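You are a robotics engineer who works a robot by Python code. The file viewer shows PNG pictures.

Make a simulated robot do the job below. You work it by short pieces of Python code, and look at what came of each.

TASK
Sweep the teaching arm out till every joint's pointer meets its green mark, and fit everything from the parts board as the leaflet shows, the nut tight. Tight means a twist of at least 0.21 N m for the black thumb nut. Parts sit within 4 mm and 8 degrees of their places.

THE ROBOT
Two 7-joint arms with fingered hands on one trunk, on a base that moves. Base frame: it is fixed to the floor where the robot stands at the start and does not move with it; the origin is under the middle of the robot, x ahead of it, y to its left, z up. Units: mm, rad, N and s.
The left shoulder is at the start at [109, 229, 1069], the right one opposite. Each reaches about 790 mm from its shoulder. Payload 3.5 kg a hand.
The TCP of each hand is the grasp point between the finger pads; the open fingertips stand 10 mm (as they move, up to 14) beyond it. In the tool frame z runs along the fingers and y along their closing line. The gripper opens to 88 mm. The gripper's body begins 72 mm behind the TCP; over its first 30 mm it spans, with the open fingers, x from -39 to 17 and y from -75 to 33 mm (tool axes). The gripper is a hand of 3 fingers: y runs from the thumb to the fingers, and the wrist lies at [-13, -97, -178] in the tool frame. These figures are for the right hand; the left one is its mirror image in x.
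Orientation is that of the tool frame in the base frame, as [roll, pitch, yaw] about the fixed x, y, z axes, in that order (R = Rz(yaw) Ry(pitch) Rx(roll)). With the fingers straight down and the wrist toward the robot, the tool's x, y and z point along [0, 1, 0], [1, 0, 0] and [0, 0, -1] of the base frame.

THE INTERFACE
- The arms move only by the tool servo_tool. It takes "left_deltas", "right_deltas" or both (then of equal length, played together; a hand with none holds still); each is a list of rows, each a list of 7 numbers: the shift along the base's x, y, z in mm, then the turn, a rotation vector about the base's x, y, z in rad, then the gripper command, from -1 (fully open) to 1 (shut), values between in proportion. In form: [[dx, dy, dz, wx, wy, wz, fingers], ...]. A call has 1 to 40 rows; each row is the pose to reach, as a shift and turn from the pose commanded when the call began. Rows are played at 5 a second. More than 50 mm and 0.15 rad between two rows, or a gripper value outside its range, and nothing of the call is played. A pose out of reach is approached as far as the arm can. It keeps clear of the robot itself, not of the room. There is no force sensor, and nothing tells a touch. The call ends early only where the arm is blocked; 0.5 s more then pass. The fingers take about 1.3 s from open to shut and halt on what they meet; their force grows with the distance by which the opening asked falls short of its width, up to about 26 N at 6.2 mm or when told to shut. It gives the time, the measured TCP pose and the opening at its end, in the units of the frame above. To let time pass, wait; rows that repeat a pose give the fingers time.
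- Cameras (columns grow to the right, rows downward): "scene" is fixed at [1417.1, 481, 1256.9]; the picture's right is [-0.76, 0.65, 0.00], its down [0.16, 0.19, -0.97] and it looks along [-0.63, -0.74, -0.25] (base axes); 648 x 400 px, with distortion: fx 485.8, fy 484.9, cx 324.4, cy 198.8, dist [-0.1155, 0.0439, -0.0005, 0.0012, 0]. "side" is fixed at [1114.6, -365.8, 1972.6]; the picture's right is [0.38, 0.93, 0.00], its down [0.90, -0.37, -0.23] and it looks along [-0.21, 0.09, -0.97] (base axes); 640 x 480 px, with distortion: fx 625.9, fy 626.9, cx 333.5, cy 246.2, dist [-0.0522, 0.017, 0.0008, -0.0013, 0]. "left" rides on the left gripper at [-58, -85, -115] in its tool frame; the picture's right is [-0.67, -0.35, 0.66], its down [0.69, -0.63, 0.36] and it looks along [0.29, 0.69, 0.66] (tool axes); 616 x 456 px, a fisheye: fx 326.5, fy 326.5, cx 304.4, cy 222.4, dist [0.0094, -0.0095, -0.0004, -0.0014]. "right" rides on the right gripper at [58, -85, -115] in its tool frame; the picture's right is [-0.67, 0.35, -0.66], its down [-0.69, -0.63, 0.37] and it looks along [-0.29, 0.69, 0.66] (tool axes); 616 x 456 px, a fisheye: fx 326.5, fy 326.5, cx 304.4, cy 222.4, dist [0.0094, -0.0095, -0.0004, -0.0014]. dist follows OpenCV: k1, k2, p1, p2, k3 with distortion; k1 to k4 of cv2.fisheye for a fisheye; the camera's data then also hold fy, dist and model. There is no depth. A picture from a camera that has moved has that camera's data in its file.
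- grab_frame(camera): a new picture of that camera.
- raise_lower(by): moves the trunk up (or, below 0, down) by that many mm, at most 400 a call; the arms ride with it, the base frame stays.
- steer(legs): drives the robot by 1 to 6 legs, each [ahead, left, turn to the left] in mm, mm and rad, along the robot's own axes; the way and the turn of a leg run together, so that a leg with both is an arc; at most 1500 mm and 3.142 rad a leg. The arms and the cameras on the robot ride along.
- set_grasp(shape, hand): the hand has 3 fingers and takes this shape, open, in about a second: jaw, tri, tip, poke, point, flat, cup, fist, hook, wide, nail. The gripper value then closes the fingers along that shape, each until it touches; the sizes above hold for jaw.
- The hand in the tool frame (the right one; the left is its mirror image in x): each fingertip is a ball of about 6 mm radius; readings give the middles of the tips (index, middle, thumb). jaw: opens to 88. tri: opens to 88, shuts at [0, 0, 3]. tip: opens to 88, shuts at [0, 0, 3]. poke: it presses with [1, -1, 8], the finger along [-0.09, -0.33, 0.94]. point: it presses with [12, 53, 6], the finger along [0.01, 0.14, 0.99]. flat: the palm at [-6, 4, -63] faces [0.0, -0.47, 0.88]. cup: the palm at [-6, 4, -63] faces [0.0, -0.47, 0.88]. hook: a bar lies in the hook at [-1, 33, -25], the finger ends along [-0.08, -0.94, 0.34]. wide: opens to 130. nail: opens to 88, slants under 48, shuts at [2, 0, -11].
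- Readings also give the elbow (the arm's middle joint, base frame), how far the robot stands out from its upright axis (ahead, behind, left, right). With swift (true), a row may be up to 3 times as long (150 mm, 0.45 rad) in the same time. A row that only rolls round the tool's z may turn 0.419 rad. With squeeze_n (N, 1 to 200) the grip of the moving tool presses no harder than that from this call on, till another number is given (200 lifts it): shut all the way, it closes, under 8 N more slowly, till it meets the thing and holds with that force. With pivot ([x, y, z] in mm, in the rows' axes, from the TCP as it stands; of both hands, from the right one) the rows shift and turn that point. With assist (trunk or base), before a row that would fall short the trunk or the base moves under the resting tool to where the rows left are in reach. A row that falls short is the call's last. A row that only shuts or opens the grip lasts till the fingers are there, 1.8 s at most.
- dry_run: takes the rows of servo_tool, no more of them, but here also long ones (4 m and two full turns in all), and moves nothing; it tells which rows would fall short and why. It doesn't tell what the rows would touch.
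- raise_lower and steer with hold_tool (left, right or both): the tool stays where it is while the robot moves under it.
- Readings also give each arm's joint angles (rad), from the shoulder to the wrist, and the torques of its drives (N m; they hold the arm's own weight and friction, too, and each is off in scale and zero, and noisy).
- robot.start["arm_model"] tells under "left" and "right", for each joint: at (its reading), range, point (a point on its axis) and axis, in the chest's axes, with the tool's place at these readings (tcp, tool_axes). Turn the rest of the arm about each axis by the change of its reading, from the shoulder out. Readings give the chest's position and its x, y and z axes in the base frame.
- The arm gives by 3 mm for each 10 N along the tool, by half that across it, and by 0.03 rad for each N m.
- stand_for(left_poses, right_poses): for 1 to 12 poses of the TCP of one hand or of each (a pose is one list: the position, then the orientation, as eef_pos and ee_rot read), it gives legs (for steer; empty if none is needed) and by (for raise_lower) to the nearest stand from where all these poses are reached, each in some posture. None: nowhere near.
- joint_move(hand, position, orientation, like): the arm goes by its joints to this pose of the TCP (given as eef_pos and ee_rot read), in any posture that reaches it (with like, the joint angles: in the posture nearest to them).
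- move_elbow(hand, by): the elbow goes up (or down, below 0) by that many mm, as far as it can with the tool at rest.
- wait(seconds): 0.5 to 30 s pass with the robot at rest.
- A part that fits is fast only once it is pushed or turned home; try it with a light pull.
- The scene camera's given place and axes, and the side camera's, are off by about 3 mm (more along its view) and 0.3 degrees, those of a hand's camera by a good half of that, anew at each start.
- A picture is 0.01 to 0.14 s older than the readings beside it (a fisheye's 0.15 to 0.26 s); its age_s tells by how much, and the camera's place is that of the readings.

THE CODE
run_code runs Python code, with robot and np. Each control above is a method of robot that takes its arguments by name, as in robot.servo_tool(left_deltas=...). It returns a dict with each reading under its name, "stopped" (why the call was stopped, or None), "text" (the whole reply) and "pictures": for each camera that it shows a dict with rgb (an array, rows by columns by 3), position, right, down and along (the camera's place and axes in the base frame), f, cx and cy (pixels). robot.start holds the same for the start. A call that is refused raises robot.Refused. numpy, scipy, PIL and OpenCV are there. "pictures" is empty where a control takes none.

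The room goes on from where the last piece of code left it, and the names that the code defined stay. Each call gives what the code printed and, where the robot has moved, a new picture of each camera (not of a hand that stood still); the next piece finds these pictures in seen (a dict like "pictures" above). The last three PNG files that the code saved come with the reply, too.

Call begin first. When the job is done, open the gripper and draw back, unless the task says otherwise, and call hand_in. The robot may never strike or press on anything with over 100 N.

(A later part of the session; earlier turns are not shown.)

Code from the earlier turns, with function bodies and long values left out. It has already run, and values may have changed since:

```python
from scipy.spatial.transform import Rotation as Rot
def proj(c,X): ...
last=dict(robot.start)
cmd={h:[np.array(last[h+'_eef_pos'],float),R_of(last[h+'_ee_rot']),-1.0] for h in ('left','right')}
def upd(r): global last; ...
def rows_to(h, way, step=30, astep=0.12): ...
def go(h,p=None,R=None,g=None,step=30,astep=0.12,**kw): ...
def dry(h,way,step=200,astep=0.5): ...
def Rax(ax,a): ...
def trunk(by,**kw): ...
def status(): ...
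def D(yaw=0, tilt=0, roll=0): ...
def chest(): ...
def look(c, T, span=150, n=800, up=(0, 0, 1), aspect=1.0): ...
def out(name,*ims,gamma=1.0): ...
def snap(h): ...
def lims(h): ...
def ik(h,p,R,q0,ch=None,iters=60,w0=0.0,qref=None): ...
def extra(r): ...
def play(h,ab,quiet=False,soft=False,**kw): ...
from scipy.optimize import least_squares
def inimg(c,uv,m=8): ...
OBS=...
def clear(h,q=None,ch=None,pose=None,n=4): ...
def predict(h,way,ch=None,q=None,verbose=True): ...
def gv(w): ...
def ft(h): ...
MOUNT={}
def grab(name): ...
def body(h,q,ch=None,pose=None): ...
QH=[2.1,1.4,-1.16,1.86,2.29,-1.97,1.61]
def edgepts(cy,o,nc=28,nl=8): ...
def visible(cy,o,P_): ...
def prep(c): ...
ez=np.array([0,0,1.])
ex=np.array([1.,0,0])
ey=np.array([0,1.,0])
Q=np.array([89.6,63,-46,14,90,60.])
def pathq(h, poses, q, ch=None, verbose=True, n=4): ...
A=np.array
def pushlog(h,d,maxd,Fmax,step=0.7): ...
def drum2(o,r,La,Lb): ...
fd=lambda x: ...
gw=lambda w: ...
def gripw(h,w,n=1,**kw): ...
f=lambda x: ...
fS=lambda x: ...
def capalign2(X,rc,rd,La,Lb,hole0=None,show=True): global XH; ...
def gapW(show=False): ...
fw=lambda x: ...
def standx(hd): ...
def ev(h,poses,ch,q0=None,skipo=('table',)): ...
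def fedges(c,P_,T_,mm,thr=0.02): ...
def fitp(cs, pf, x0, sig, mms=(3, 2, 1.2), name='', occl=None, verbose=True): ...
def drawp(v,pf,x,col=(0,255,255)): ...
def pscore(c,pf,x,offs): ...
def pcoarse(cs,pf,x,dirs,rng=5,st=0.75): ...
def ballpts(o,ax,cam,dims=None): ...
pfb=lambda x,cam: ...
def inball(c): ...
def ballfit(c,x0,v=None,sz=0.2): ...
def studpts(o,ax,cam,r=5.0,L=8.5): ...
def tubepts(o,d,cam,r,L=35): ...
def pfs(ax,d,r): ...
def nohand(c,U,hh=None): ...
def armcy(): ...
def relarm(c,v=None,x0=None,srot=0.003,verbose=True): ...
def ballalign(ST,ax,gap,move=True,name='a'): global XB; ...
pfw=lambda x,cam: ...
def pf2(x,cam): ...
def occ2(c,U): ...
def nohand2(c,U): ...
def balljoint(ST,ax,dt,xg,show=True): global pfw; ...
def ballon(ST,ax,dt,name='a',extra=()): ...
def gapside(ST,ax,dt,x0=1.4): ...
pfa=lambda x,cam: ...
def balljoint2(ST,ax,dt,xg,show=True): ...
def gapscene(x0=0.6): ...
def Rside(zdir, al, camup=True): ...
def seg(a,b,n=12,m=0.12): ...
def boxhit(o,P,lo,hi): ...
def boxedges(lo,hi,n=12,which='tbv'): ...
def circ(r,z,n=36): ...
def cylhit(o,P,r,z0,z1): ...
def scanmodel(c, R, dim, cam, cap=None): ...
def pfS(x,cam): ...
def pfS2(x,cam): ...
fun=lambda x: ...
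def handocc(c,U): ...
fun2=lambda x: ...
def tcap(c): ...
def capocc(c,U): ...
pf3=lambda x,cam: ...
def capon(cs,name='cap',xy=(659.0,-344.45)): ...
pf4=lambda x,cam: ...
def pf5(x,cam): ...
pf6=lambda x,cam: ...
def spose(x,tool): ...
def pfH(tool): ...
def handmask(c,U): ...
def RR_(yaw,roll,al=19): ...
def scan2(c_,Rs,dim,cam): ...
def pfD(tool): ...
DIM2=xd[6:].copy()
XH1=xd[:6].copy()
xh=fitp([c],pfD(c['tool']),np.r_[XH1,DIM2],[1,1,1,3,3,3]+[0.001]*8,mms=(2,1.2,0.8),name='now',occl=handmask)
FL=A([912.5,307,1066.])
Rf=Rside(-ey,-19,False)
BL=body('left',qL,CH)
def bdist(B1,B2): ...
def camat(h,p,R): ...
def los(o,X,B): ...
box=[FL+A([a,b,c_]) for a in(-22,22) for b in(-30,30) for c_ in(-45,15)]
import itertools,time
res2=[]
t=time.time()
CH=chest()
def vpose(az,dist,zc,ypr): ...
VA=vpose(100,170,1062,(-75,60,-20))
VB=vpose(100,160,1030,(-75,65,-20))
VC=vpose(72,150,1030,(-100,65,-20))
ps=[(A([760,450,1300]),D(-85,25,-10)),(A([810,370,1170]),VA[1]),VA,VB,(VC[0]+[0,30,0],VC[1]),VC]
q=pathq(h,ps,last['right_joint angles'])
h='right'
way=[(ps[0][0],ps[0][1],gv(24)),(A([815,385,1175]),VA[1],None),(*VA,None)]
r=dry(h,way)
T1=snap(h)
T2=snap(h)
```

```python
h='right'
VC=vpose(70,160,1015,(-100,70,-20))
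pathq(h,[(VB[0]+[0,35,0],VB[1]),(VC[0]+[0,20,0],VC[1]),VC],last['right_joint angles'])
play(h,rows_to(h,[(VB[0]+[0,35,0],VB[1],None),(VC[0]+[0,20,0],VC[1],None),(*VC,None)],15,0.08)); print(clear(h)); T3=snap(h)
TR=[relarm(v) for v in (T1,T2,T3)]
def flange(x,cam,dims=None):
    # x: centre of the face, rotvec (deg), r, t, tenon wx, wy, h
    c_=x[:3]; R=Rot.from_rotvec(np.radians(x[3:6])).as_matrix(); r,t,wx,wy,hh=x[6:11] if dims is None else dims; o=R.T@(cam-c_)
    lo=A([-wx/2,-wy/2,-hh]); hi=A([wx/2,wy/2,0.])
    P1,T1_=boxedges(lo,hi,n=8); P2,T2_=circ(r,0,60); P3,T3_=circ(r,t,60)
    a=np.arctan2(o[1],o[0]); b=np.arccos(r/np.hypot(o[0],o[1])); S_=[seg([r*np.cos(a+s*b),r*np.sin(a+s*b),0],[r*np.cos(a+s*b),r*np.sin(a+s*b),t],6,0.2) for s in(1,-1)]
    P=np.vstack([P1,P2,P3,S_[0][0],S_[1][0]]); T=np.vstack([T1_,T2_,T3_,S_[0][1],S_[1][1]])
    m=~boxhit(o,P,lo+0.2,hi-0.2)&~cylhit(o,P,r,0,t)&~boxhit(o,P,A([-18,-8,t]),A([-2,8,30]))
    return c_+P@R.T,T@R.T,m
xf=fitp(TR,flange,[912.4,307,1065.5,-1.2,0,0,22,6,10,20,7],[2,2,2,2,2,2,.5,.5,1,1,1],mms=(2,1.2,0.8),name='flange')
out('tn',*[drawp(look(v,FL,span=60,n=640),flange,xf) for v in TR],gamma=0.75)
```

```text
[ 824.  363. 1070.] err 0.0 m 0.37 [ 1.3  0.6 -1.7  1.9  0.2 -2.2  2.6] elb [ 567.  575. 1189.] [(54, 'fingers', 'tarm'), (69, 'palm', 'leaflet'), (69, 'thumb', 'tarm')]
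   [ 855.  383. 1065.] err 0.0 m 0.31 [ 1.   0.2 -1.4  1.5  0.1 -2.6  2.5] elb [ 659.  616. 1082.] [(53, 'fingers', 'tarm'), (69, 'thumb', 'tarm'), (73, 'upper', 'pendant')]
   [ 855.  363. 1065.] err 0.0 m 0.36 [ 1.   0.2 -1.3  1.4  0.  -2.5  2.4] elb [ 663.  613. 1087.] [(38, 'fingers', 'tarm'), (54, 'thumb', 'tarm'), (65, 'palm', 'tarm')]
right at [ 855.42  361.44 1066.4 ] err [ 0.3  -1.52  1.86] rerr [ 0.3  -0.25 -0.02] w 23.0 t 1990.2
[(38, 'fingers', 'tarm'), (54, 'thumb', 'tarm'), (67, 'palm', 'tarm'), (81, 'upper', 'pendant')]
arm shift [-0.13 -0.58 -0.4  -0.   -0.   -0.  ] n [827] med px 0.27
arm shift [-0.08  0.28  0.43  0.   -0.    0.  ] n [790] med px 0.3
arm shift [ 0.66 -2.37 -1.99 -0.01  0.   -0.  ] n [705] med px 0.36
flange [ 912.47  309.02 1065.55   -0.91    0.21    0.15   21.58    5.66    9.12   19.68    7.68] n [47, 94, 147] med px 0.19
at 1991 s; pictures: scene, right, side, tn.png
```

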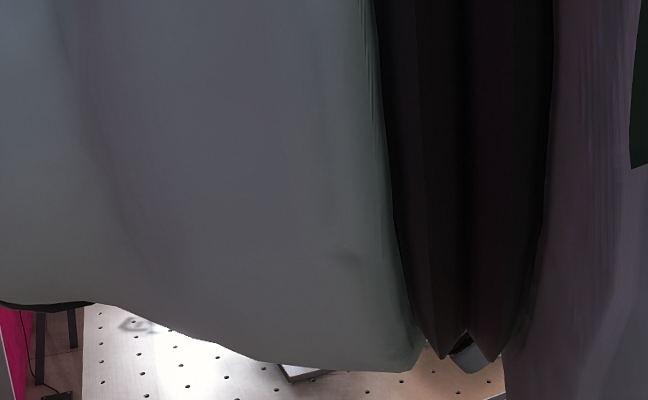

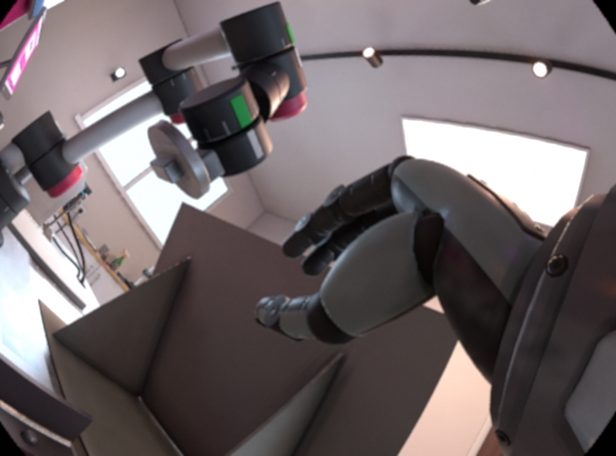

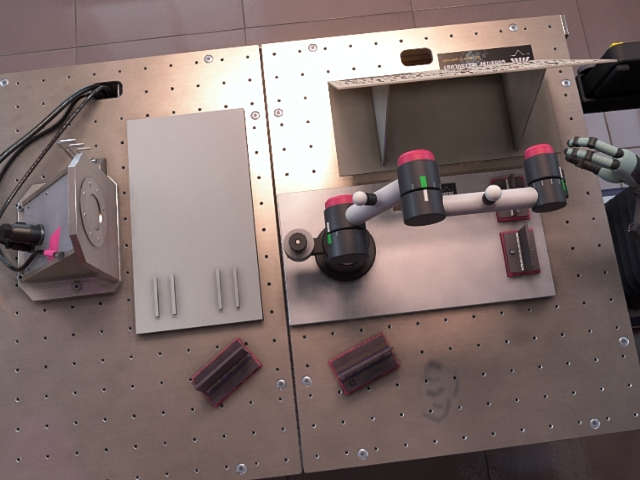

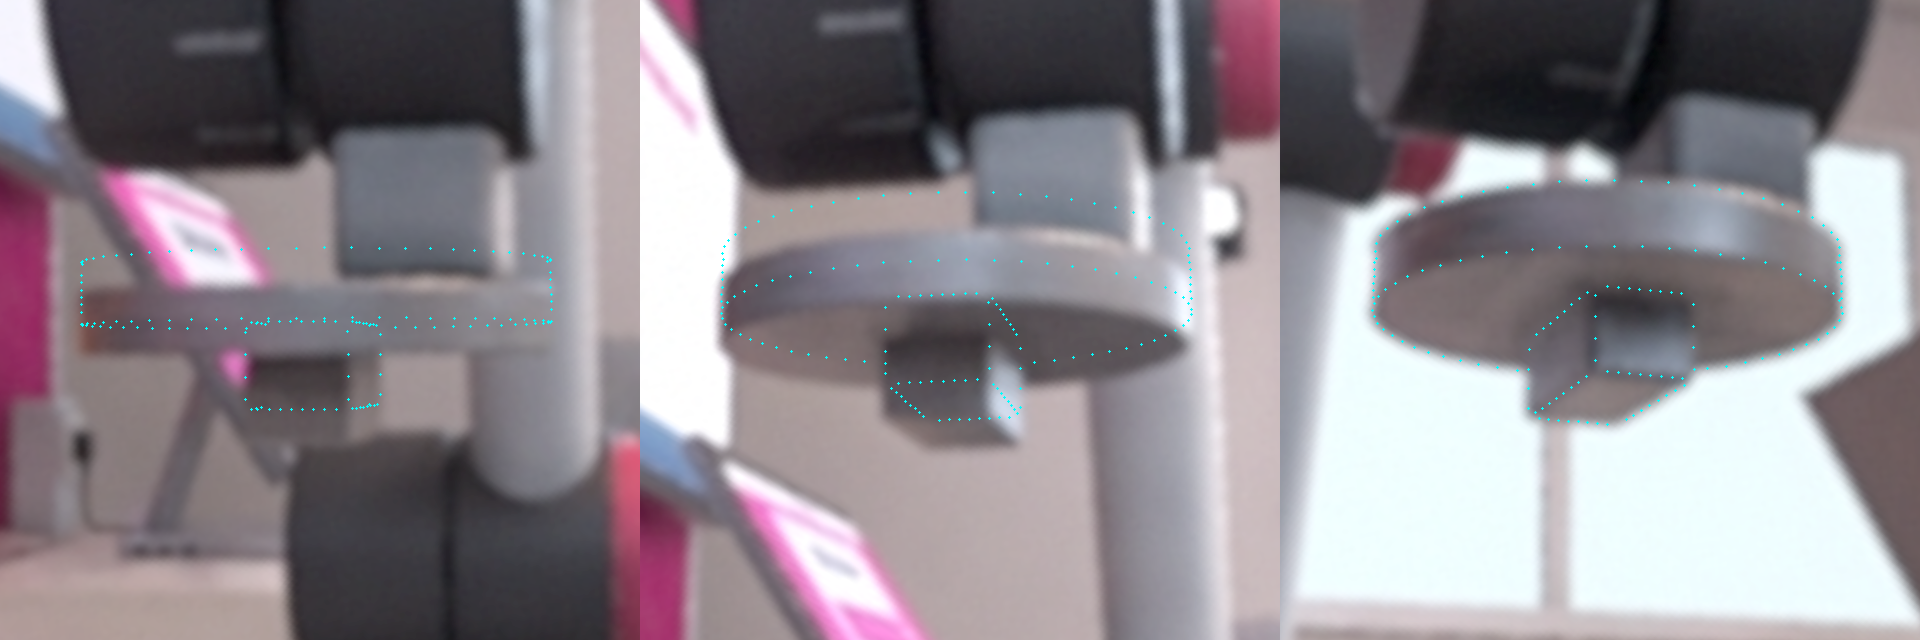

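```python
def camc(c,v):
    d=dict(c); Rm=Rot.from_rotvec(v[3:]).as_matrix(); d['position']=c['position']+v[:3]
    for k in ('right','down','along'): d[k]=Rm@A(c[k])
    if 'tool' in c: d['tool']=(d['position']+Rm@(c['tool'][0]-c['position']),Rm@c['tool'][1])
    return d
def jfit(views,models,x0,sig,mms=(2.5,1.5,1.0),cs=(0.9,0.003),v0=None,name=''):
    # models: list of (pf(x,cam)->(P,T,m), view indices, weight, occl)
    x0=A(x0,float); n=len(x0); sig=A(sig,float); nv=len(views); z=np.r_[x0,np.zeros(6*nv) if v0 is None else np.ravel(v0)]
    sv=np.concatenate([[cs[0]]*3+[cs[1]]*3 if 'tool' in c else [0.2]*3+[0.0004]*3 for c in views]); sg=np.r_[sig,sv]; z0=np.r_[x0,np.zeros(6*nv)]
    for c in views: prep(c)
    for mm in mms:
        cc=[camc(c,z[n+6*i:n+6*i+6]) for i,c in enumerate(views)]; E_=[]
        for pf,vi,wt,oc in models:
            for i in vi:
                P_,T_,m=pf(z[:n],cc[i]['position']); idx,U,nr,w=fedges(cc[i],P_,T_,mm); k=m[idx]
                if len(idx):
                    if 'tool' in cc[i]: k&=nohand(cc[i],U,cc[i]['name'])
                    if oc is not None: k&=oc(cc[i],U,P_[idx])
                E_.append((pf,i,idx[k],U[k],nr[k],w[k]*wt))
        def f(u):
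            zz=z0+u*sg; cc=[camc(c,zz[n+6*i:n+6*i+6]) for i,c in enumerate(views)]; r=[]
            for pf,i,idx,U,nr,w in E_:
                if len(idx):
                    e=((proj(cc[i],pf(zz[:n],cc[i]['position'])[0][idx])-U)*nr).sum(1)/0.4
                    r.append(w*np.sign(e)*np.sqrt(np.log1p(e*e)))
            return np.concatenate(r+[u])
        s=least_squares(f,(z-z0)/sg,max_nfev=12); z=z0+s.x*sg
    C=np.linalg.inv(s.jac.T@s.jac); sd_=np.sqrt(np.diag(C))[:n]*sig
    print(name,z[:n].round(2),'\n  sd',sd_.round(2),'n',[len(e[2]) for e in E_]); print('  cams',[(z[n+6*i:n+6*i+3].round(1),np.degrees(z[n+6*i+3:n+6*i+6]).round(2)) for i in range(nv)])
    return z[:n],[camc(c,z[n+6*i:n+6*i+6]) for i,c in enumerate(views)],z[n:].reshape(-1,6)
_ac={}
def armpf(x,cam):
    key=tuple(np.round(cam/8))+tuple(Q.round(2))
    if key not in _ac:
        cy=armcy(); P_,T_,I=edgepts(cy,cam,36,10); _ac[key]=(P_,T_,visible(cy,cam,P_)&(np.linalg.norm(P_-FL,axis=1)>24))
    return _ac[key]
t=time.time()
xf,TC,tv=jfit([T1,T2,T3],[(flange,[0,1,2],1,None),(armpf,[0,1,2],0.35,None)],[912.4,307,1062.8,-1.2,0,0,21.8,5.8,9.3,20,7.6],[2,2,2,2,2,2,.5,.5,1,1,1],mms=(3,2,1.2,0.8),name='flange')
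print(time.time()-t)
out('tn',*[drawp(look(v,FL,span=60,n=640),flange,xf) for v in TC],gamma=0.75)
```

```text
flange [ 912.8   308.07 1063.11   -1.36    0.47    0.33   21.43    5.88    9.2    19.64    7.76] 
  sd [0.13 0.46 0.19 0.09 0.09 0.27 0.08 0.05 0.08 0.32 0.05] n [157, 154, 146, 689, 660, 589]
  cams [(array([ 0.4, -0.1,  0.6]), array([-0.02,  0.04, -0.01])), (array([-0.1,  0.1, -0.2]), array([ 0.04,  0.21, -0.08])), (array([-0.4,  0.7, -0.8]), array([-0.12, -0.07, -0.02]))]
21.87415361404419
at 1991 s; pictures: tn.png
```

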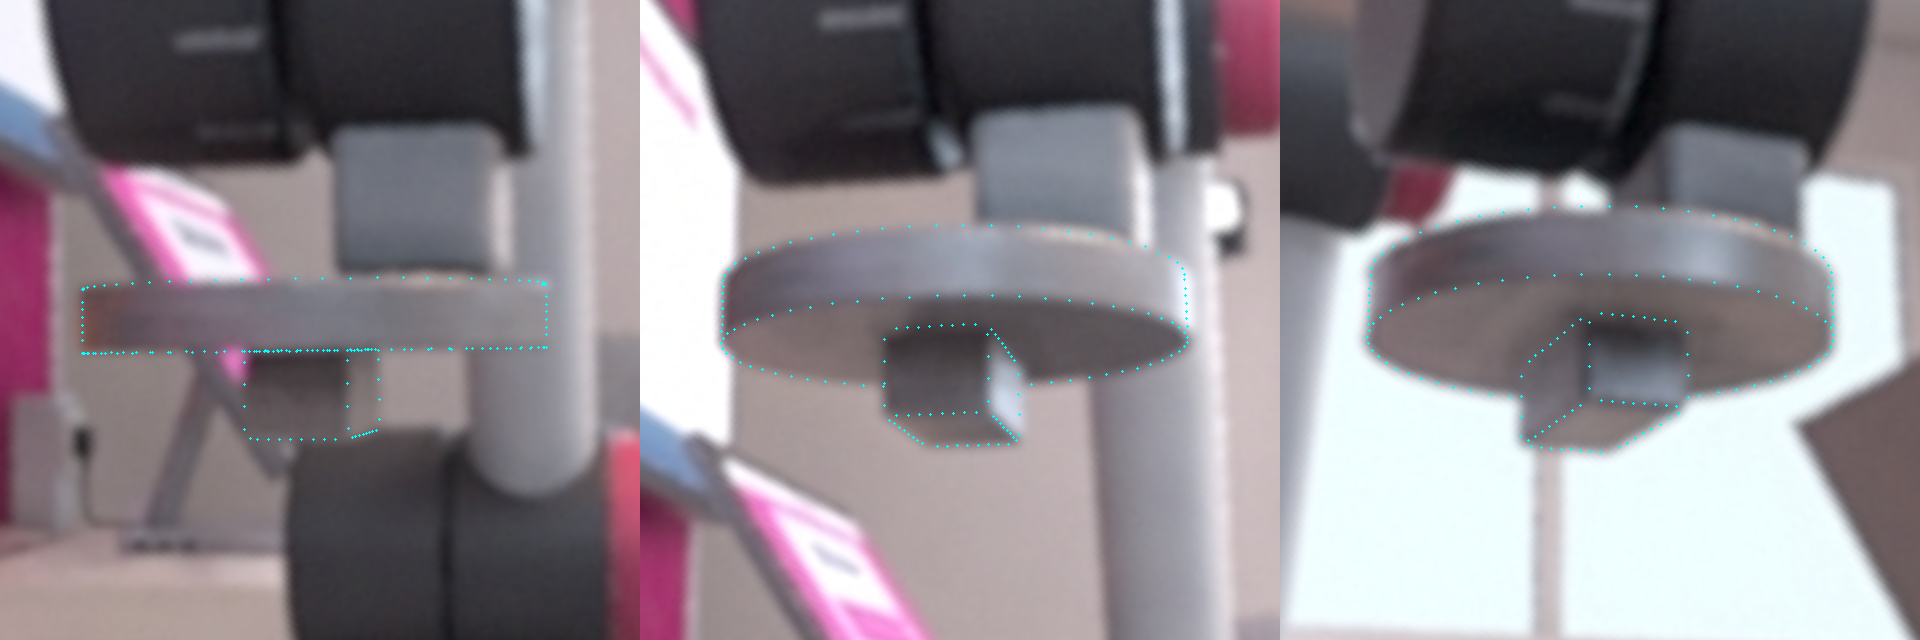

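```python
XF=xf.copy(); FDIM=xf[6:].copy(); RF=Rot.from_rotvec(np.radians(XF[3:6])).as_matrix(); PF=XF[:3].copy()
h='right'
park=(A([800,410,1200]),D(-75,55,-20))
predict(h,[(VC[0]+[-10,30,0],VC[1],None),(VA[0]+[0,45,0],VA[1],None),(*park,None)])
play(h,rows_to(h,[(VC[0]+[-10,30,0],VC[1],None),(VA[0]+[0,45,0],VA[1],None),(*park,None)],25,0.1)); print(clear(h))
h='left'
XHN=np.r_[XH1[:3]*0.6+xh[:3]*0.4,XH1[3:]*0.6+xh[3:6]*0.4]
def toolfor(x,Pp,Rs):
    c_,Rl=spose(x,(np.zeros(3),np.eye(3))); R=Rs@Rl.T; return Pp-R@c_,R
c_,Rs_now=spose(XHN,cmd[h][:2]); print(Rs_now.round(2))
RSg=RF@np.diag([np.sign(Rs_now[0,0]),np.sign(Rs_now[1,1]),-1.])
pg,Rgl=toolfor(XHN,PF,RSg); print(pg,np.degrees(Rot.from_matrix(Rgl@Rf.T).as_rotvec()))
ps=[(A([985,410,1270]),Rgl),(A([960,405,1120]),Rgl),(pg+[25,70,-10],Rgl),(pg+[0,60,-14],Rgl),(pg+[0,0,-14],Rgl)]
q=np.array(last['left_joint angles']); BR=body('right',last['right_joint angles'])
for p_ in ps:
    q=pathq(h,[p_],q); print('     to right arm',bdist(body(h,q),BR))
```

```text
pred right err 0.0 margin 0.19 q [ 1.27  0.82 -1.28  2.32  0.52 -2.2   2.15] elbow [ 510.15  590.03 1228.39] [(48, 'thumb', 'leaflet'), (52, 'fingers', 'leaflet'), (52, 'fingers', 'tarm'), (63, 'palm', 'leaflet')]
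right at [ 799.48  408.94 1203.3 ] err [-0.52 -1.06  3.3 ] rerr [ 0.07 -0.14 -0.22] w 23.0 t 1994.1
[(57, 'thumb', 'leaflet'), (76, 'fingers', 'leaflet'), (109, 'palm', 'leaflet'), (109, 'wrist', 'leaflet')]
[[-1.   -0.01  0.01]
 [-0.01  1.    0.01]
 [-0.01  0.01 -1.  ]]
[ 911.61  309.26 1036.57] [-2.35  0.79 -0.52]
   [ 985  410 1270] err 0.0 m 0.18 [ 0.8  1.1 -0.8  2.3 -0.3 -0.7  0.1] elb [1350.  676. 1171.] [(136, 'fingers', 'tarm'), (144, 'thumb', 'tarm'), (170, 'palm', 'tarm')]
     to right arm (97.51964242615546, 'palm', 'cam')
   [ 960  405 1120] err 0.0 m 0.2 [ 0.4  0.7 -0.8  2.1 -1.1 -0.5  0.3] elb [1300.  729. 1051.] [(67, 'fingers', 'tarm'), (83, 'thumb', 'tarm'), (117, 'cam', 'table')]
     to right arm (97.5643501732875, 'palm', 'cam')
   [ 937.  379. 1027.] err 0.0 m 0.54 [ 0.5  0.6 -1.   1.7 -1.7 -0.6  0.9] elb [1258.  721. 1027.] [(24, 'cam', 'table'), (43, 'fingers', 'tarm'), (60, 'fore', 'table')]
     to right arm (172.66473248765863, 'palm', 'cam')
   [ 912.  369. 1023.] err 0.0 m 0.87 [ 0.5  0.5 -1.   1.6 -1.7 -0.6  0.9] elb [1235.  709. 1022.] [(20, 'cam', 'table'), (43, 'fingers', 'tarm'), (49, 'thumb', 'tarm')]
     to right arm (165.78227694504682, 'wrist', 'cam')
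   [ 912.  309. 1023.] err 0.0 m 0.87 [ 0.7  0.5 -1.   1.4 -1.8 -0.6  1.1] elb [1214.  665. 1047.] [(20, 'cam', 'table'), (24, 'fingers', 'tarm'), (31, 'thumb', 'tarm')]
     to right arm (184.32559867359987, 'palm', 'thumb')
at 1994 s; pictures: scene, right, side
```

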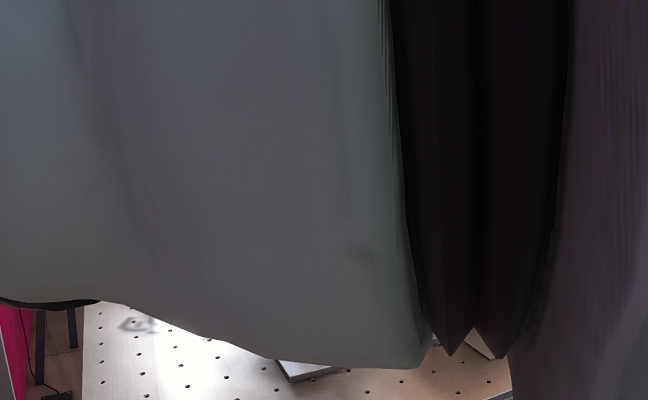

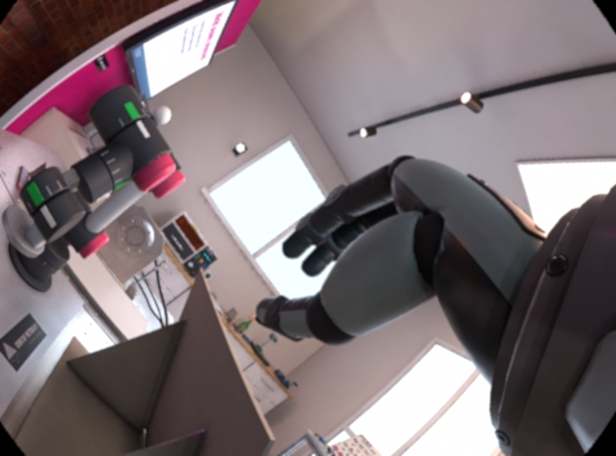

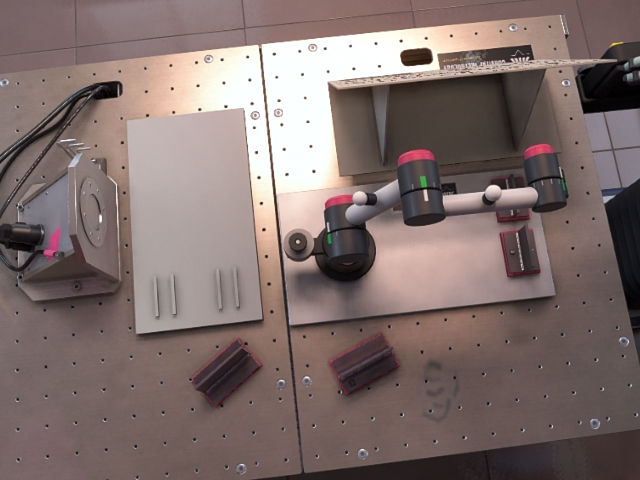

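```python
h='left'
play(h,rows_to(h,[(*ps[0],None)],20,0.08)); status()
if last['left_elbow'][2] <1290 if 'left_elbow' in last else True:
    r=upd(robot.move_elbow(hand='left',by=110)); print(extra(r))
status()
predict(h,[(*ps[1],None),(pg+[10,75,12],Rgl,None)])
play(h,rows_to(h,[(*ps[1],None)],20,0.08)); print(clear(h))
play(h,rows_to(h,[(pg+[10,75,12],Rgl,None)],12,0.08)); print(clear(h))
status(); ft(h)
cl=snap(h); cr=grab('right'); sc=grab('scene')
out('tn',look(cr,A([950,400,1000]),span=300,n=900),look(cl,FL-[0,-30,10],span=150,n=900),gamma=0.8)
```

```text
left at [ 984.74  410.84 1270.3 ] err [-0.26  0.84  0.3 ] rerr [0.07 0.12 0.05] w 29.4 t 1995.6
left [ 984.74  410.84 1270.3 ] w 29.4 jaw elbow [1350.26  678.35 1171.9 ] q [0.794, 1.052, -0.796, 2.346, -0.321, -0.731, 0.068]
right [ 799.86  409.05 1203.5 ] w 23.0 jaw elbow [ 511.34  587.26 1222.3 ] q [1.251, 0.796, -1.246, 2.323, 0.52, -2.208, 2.121]
base [884.83 896.54 -90.28] chest [ 884.52  908.21 1259.8 ] [-335.0, 119.0]
[]
left [ 985.8   410.41 1269.6 ] w 29.5 jaw elbow [1352.48  657.04 1275.4 ] q [1.237, 1.232, -1.346, 2.354, -0.492, -1.011, 0.616]
right [ 799.76  409.43 1202.9 ] w 23.0 jaw elbow [ 512.    590.05 1224.7 ] q [1.244, 0.794, -1.257, 2.32, 0.508, -2.206, 2.126]
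base [884.83 896.54 -90.16] chest [ 885.02  909.39 1263.4 ] [-335.0, 119.0]
pred left err 0.0 margin 0.2 q [ 0.92  0.71 -1.53  1.75 -1.05 -1.14  0.89] elbow [1264.5   630.7  1122.77] [(43, 'fingers', 'tarm'), (46, 'cam', 'table'), (52, 'thumb', 'tarm'), (81, 'fore', 'table')]
left at [ 959.06  403.53 1119.3 ] err [-0.94 -1.47 -0.7 ] rerr [0.07 0.12 0.11] w 29.4 t 1998.9
[(67, 'fingers', 'tarm'), (84, 'thumb', 'tarm'), (117, 'cam', 'table'), (123, 'palm', 'tarm')]
left at [ 921.14  382.96 1048.4 ] err [-0.47 -1.3  -0.17] rerr [0.07 0.12 0.11] w 30.0 t 2000.7
[(45, 'cam', 'table'), (45, 'fingers', 'tarm'), (55, 'thumb', 'tarm'), (82, 'fore', 'table')]
left [ 921.14  382.96 1048.4 ] w 30.0 jaw elbow [1263.78  626.38 1122.5 ] q [0.93, 0.724, -1.536, 1.773, -1.037, -1.15, 0.885]
right [ 799.26  408.98 1202.9 ] w 23.0 jaw elbow [ 510.16  587.75 1223.6 ] q [1.251, 0.796, -1.243, 2.327, 0.524, -2.213, 2.121]
base [884.83 896.54 -90.28] chest [ 885.44  908.26 1258.3 ] [-335.0, 119.0]
left tips [[-4.8, 21.6, 2.6], [8.7, 22.1, 2.6], [0.1, -23.1, 2.3]] w 30.0 tq [15.55, 4.5, 4.25, 4.21, -0.23, -0.44, -0.12]
at 2001 s; pictures: scene, left, side, tn.png
```

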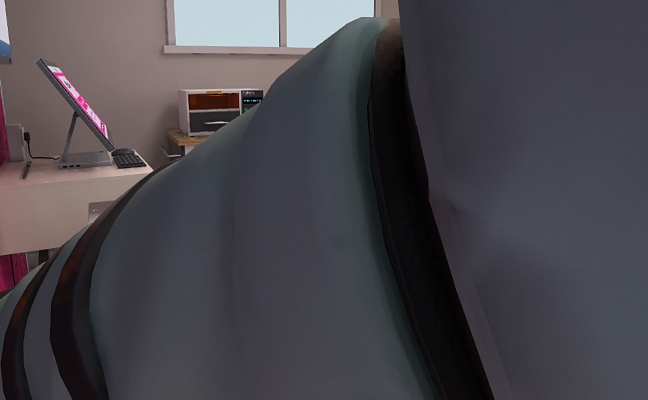

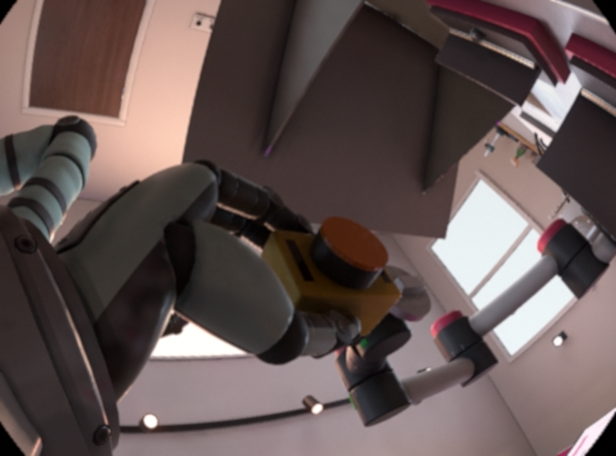

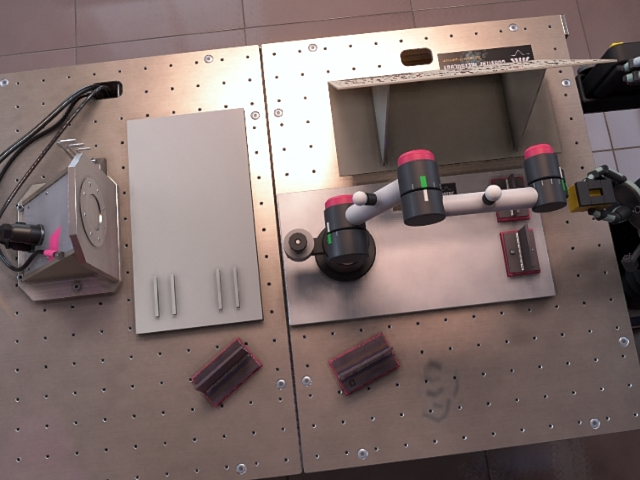

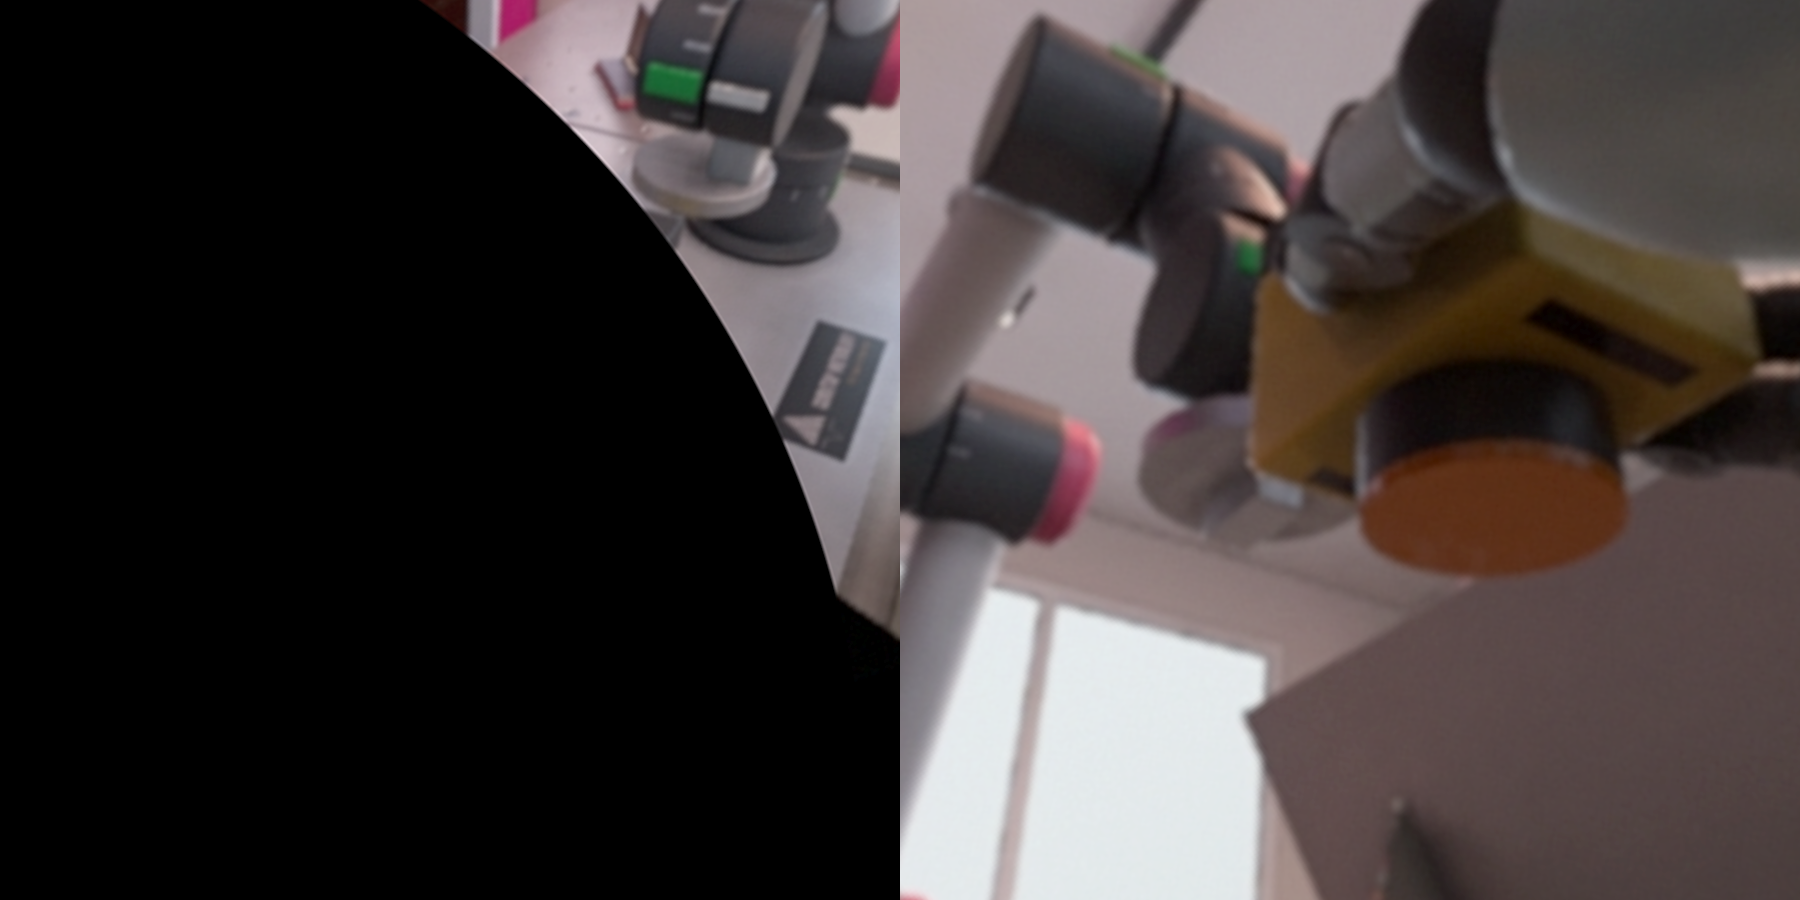

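```python
h='left'
go(h,pg+[0,66,4],step=8)
t0=pushlog(h,-ez,18,6,step=3); print(clear(h))
cl=snap(h); sd=grab('side')
def scanpf(i0,tool=None):
    # world pose of the plate centre + rotvec (deg) relative to the goal orientation
    def pf(x,cam):
        return scan2(x[i0:i0+3],Rot.from_rotvec(np.radians(x[i0+3:i0+6])).as_matrix()@RSg,DIM2,cam)
    return pf
def sguess(xh_,tool):
    c_,Rs=spose(xh_,tool); return np.r_[c_,np.degrees(Rot.from_matrix(Rs@RSg.T).as_rotvec())]
def occS(c,U,P): return handmask(c,U)
x0=sguess(XHN,cl['tool']); print(x0)
xs,VV,tv=jfit([cl,sd],[(scanpf(0),[0,1],1,occS),(armpf,[0,1],0.35,None)],x0,[2,2,2,2,2,2],name='scanner')
out('tn',drawp(drawp(look(VV[0],xs[:3]-[0,15,20],span=150,n=900),scanpf(0),xs),armpf,xs,(255,255,0)),drawp(drawp(look(VV[1],xs[:3]-[0,15,0],span=150,n=900),scanpf(0),xs),armpf,xs,(255,255,0)),gamma=0.7)
```

```text
left at [ 911.16  374.92 1040.3 ] err [-0.45 -0.34 -0.27] rerr [0.06 0.01 0.13] w 30.0 t 2002.1
[(3, 0.2, 3.3), (6, 0.2, 6.8), (9, 0.0, 9.2), (12, 0.1, 11.2), (15, 0.4, 16.0), (18, 0.4, 19.2)] at [ 910.02  374.18 1021.1 ]
[(20, 'cam', 'table'), (49, 'fingers', 'tarm'), (55, 'fore', 'table'), (55, 'thumb', 'tarm')]
[ 911.47  373.16 1048.12    0.08    0.08    0.06]
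scanner [ 911.65  374.59 1048.05   -2.39    0.02   -0.79] 
  sd [0.2  0.28 0.47 0.26 0.21 0.3 ] n [44, 154, 536, 628]
  cams [(array([ 1. , -0. ,  0.1]), array([-0.14, -0.05,  0.01])), (array([ 0.2,  0. , -0.1]), array([-0.  , -0.03, -0.01]))]
at 2006 s; pictures: scene, left, side, tn.png
```

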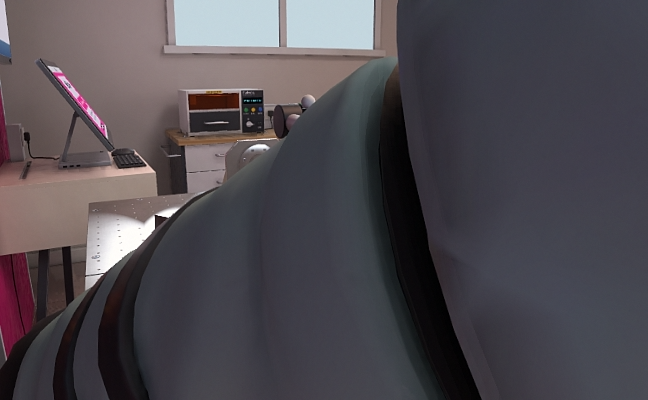

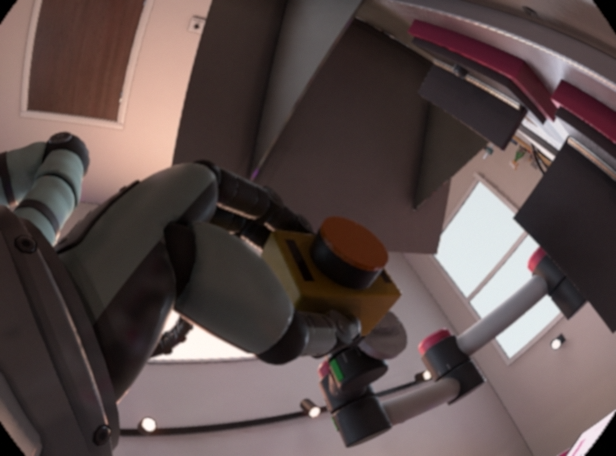

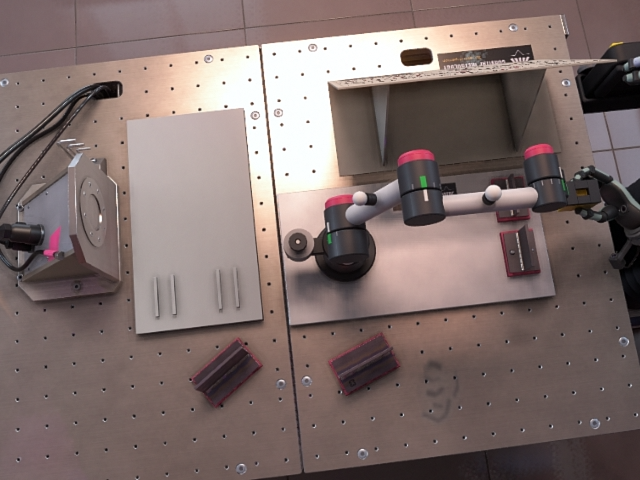

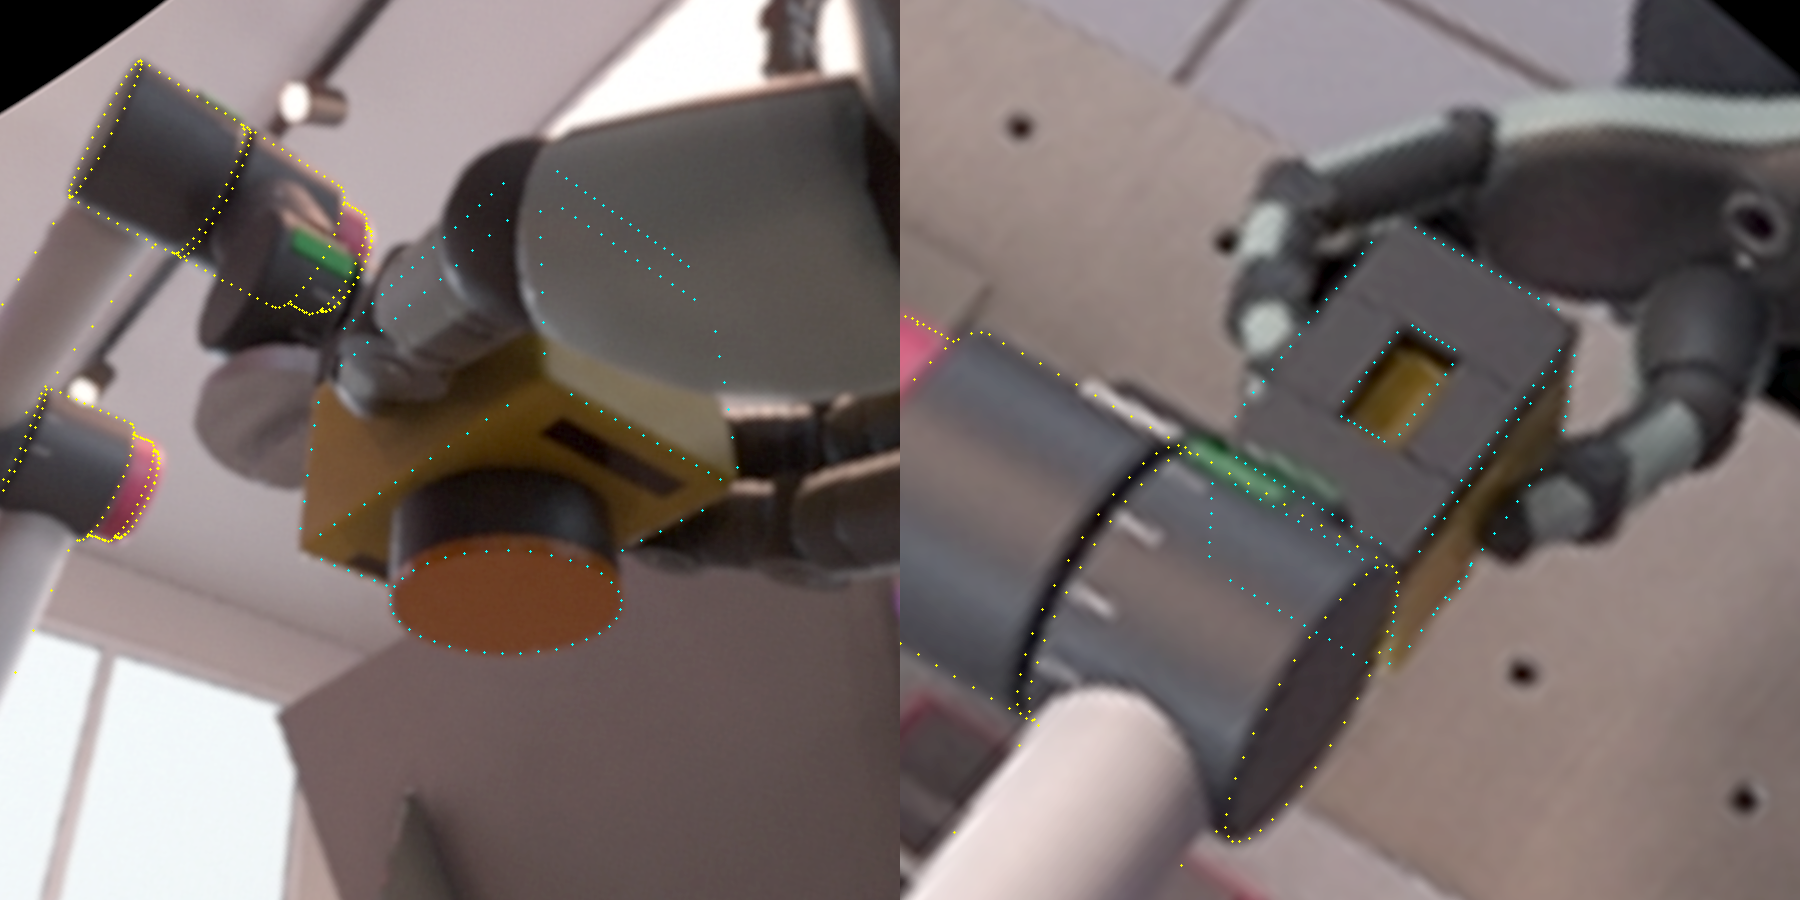

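```python
h='left'
Rn=Rax(ex,np.radians(1.2))@Rax(ez,np.radians(0.4))@cmd[h][1]
go(h,cmd[h][0]+[1,-12,0],Rn,step=6)
t0=pushlog(h,-ey,54,5,step=6); print(clear(h))
BL=body('left',last['left_joint angles'])
h='right'
VD=vpose(120,130,1160,(-60,20,-20)); VE=vpose(140,130,1160,(-45,20,-20)); VF=vpose(103,165,1085,(-75,55,-20))
q=np.array(last['right_joint angles'])
for p_ in [(A([815,360,1140]),VF[1]),VF,VA,VF,(A([815,310,1110]),D(-68,35,-20)),VD,VE]:
    q=pathq(h,[p_],q); print('     to left arm',bdist(body(h,q),BL))
```

```text
left at [ 913.88  362.07 1021.3 ] err [ 1.28 -1.18 -1.27] rerr [-0.04  0.13 -0.41] w 30.0 t 2006.6
[(6, 1.2, 4.9), (12, -1.6, 11.6), (18, 0.8, 16.7), (24, -0.6, 21.7), (30, -0.9, 29.7), (36, -0.3, 34.3), (42, 0.2, 41.0), (48, 3.3, 46.2), (54, 2.2, 54.5)] at [ 913.17  307.6  1021.7 ]
[(21, 'cam', 'table'), (23, 'fingers', 'tarm'), (31, 'thumb', 'tarm'), (37, 'cam', 'tees')]
   [ 815  360 1140] err 0.0 m 0.25 [ 1.2  0.7 -1.4  2.1  0.3 -2.   2.2] elb [ 529.  584. 1205.] [(50, 'thumb', 'leaflet'), (51, 'wrist', 'leaflet'), (55, 'fingers', 'leaflet')]
     to left arm (109.14474429811199, 'thumb', 'fingers')
   [ 816.  326. 1104.] err 0.0 m 0.54 [ 1.2  0.7 -1.5  1.9  0.2 -1.8  2.2] elb [ 540.  581. 1197.] [(32, 'wrist', 'leaflet'), (54, 'palm', 'leaflet'), (55, 'fingers', 'leaflet')]
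     to left arm (72.9717185330963, 'cam', 'wrist')
   [ 823.  335. 1091.] err 0.0 m 0.64 [ 1.2  0.6 -1.5  1.9  0.1 -1.9  2.2] elb [ 547.  586. 1172.] [(41, 'wrist', 'leaflet'), (54, 'fingers', 'tarm'), (60, 'palm', 'leaflet')]
     to left arm (55.25071305344399, 'cam', 'wrist')
   [ 816.  326. 1104.] err 0.0 m 0.63 [ 1.2  0.7 -1.4  1.9  0.2 -1.8  2.2] elb [ 539.  584. 1190.] [(32, 'wrist', 'leaflet'), (55, 'palm', 'leaflet'), (57, 'fingers', 'tarm')]
     to left arm (72.97171854745602, 'cam', 'wrist')
   [ 815  310 1110] err 0.0 m 0.61 [ 1.4  0.8 -1.4  1.9  0.5 -1.5  1.8] elb [ 526.  578. 1256.] [(17, 'wrist', 'leaflet'), (45, 'palm', 'leaflet'), (47, 'fore', 'leaflet')]
     to left arm (86.9353197999586, 'thumb', 'fingers')
   [ 821.  277. 1106.] err 0.0 m 0.74 [ 1.6  0.8 -1.5  1.6  0.9 -1.1  1.4] elb [ 546.  570. 1299.] [(26, 'wrist', 'leaflet'), (36, 'palm', 'tarm'), (42, 'fore', 'leaflet')]
     to left arm (87.673231237413, 'thumb', 'fingers')
   [ 824.  246. 1106.] err 0.0 m 0.96 [ 1.6  0.8 -1.6  1.4  0.9 -0.6  0.9] elb [ 545.  571. 1306.] [(21, 'wrist', 'leaflet'), (36, 'palm', 'tarm'), (37, 'fore', 'leaflet')]
     to left arm (98.19100847766423, 'thumb', 'fingers')
at 2013 s; pictures: scene, left, side
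```

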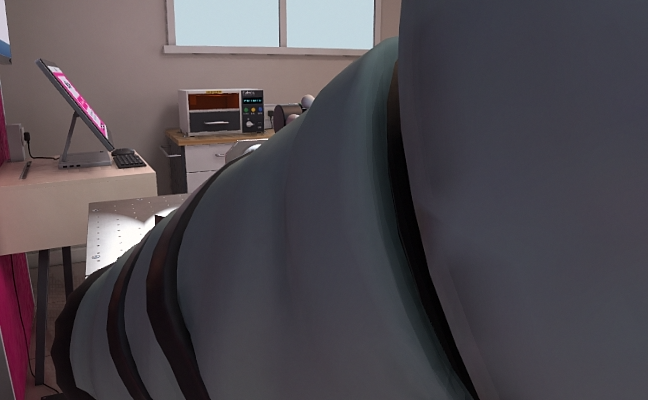

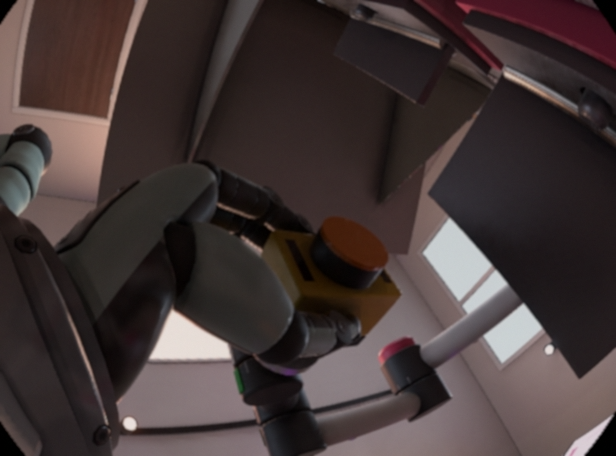

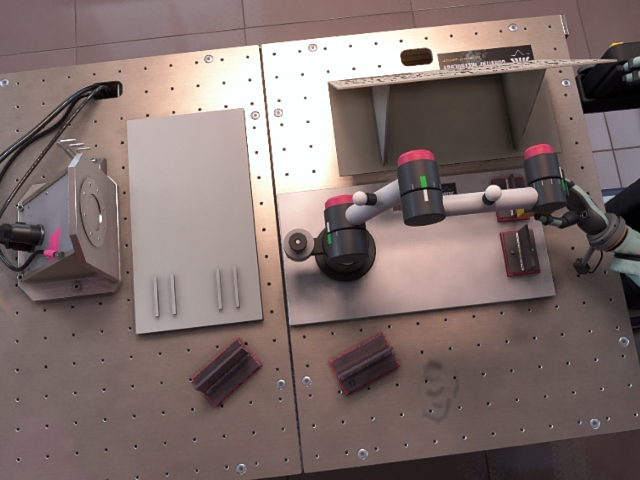

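```python
h='right'
VG=vpose(100,135,1125,(-75,40,-20)); VH=vpose(72,140,1110,(-100,45,-20))
q=np.array(last['right_joint angles'])
for p_ in [(A([822,370,1140]),VA[1]),VA,VG,VH]:
    q=pathq(h,[p_],q); c_=camat(h,*p_); print('     to left arm',bdist(body(h,q),BL),proj(c_,FL).round())
play(h,rows_to(h,[(A([822,370,1140]),VA[1],None),(*VA,None)],15,0.08)); print(clear(h))
R1=snap(h); L1=grab('left')
out('tn',look(R1,PF-[0,0,12],span=100,n=900),gamma=0.7)
```

```text
[ 822  370 1140] err 0.0 m 0.27 [ 1.2  0.7 -1.4  2.1  0.2 -2.   2.2] elb [ 536.  585. 1192.] [(53, 'thumb', 'leaflet'), (61, 'fingers', 'leaflet'), (63, 'wrist', 'leaflet')]
     to left arm (102.90586103433586, 'cam', 'wrist') [ 72. 222.]
   [ 823.  335. 1091.] err 0.0 m 0.52 [ 1.2  0.6 -1.5  1.9  0.1 -1.9  2.3] elb [ 548.  584. 1177.] [(50, 'wrist', 'leaflet'), (54, 'fingers', 'tarm'), (61, 'fingers', 'leaflet')]
     to left arm (55.25071306779466, 'cam', 'wrist') [131. 165.]
   [ 830.  298. 1112.] err 0.0 m 0.66 [ 1.4  0.7 -1.4  1.8  0.5 -1.7  1.9] elb [ 558.  567. 1235.] [(36, 'wrist', 'leaflet'), (43, 'fingers', 'tarm'), (43, 'palm', 'tarm')]
     to left arm (77.00131398241044, 'thumb', 'fingers') [106. 181.]
   [ 842.  336. 1107.] err 0.0 m 0.42 [ 1.2  0.3 -1.2  1.6  0.6 -2.4  2.2] elb [ 643.  577. 1147.] [(40, 'fingers', 'tarm'), (43, 'thumb', 'tarm'), (45, 'palm', 'tarm')]
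     to left arm (53.907610200982205, 'cam', 'wrist') [121. 192.]
right at [ 823.28  334.1  1091.3 ] err [ 0.22 -0.74  0.04] rerr [ 0.52  0.1  -0.1 ] w 23.0 t 2015.6
[(52, 'wrist', 'leaflet'), (53, 'fingers', 'tarm'), (65, 'thumb', 'tarm'), (66, 'palm', 'leaflet')]
at 2016 s; pictures: scene, right, side, tn.png
```

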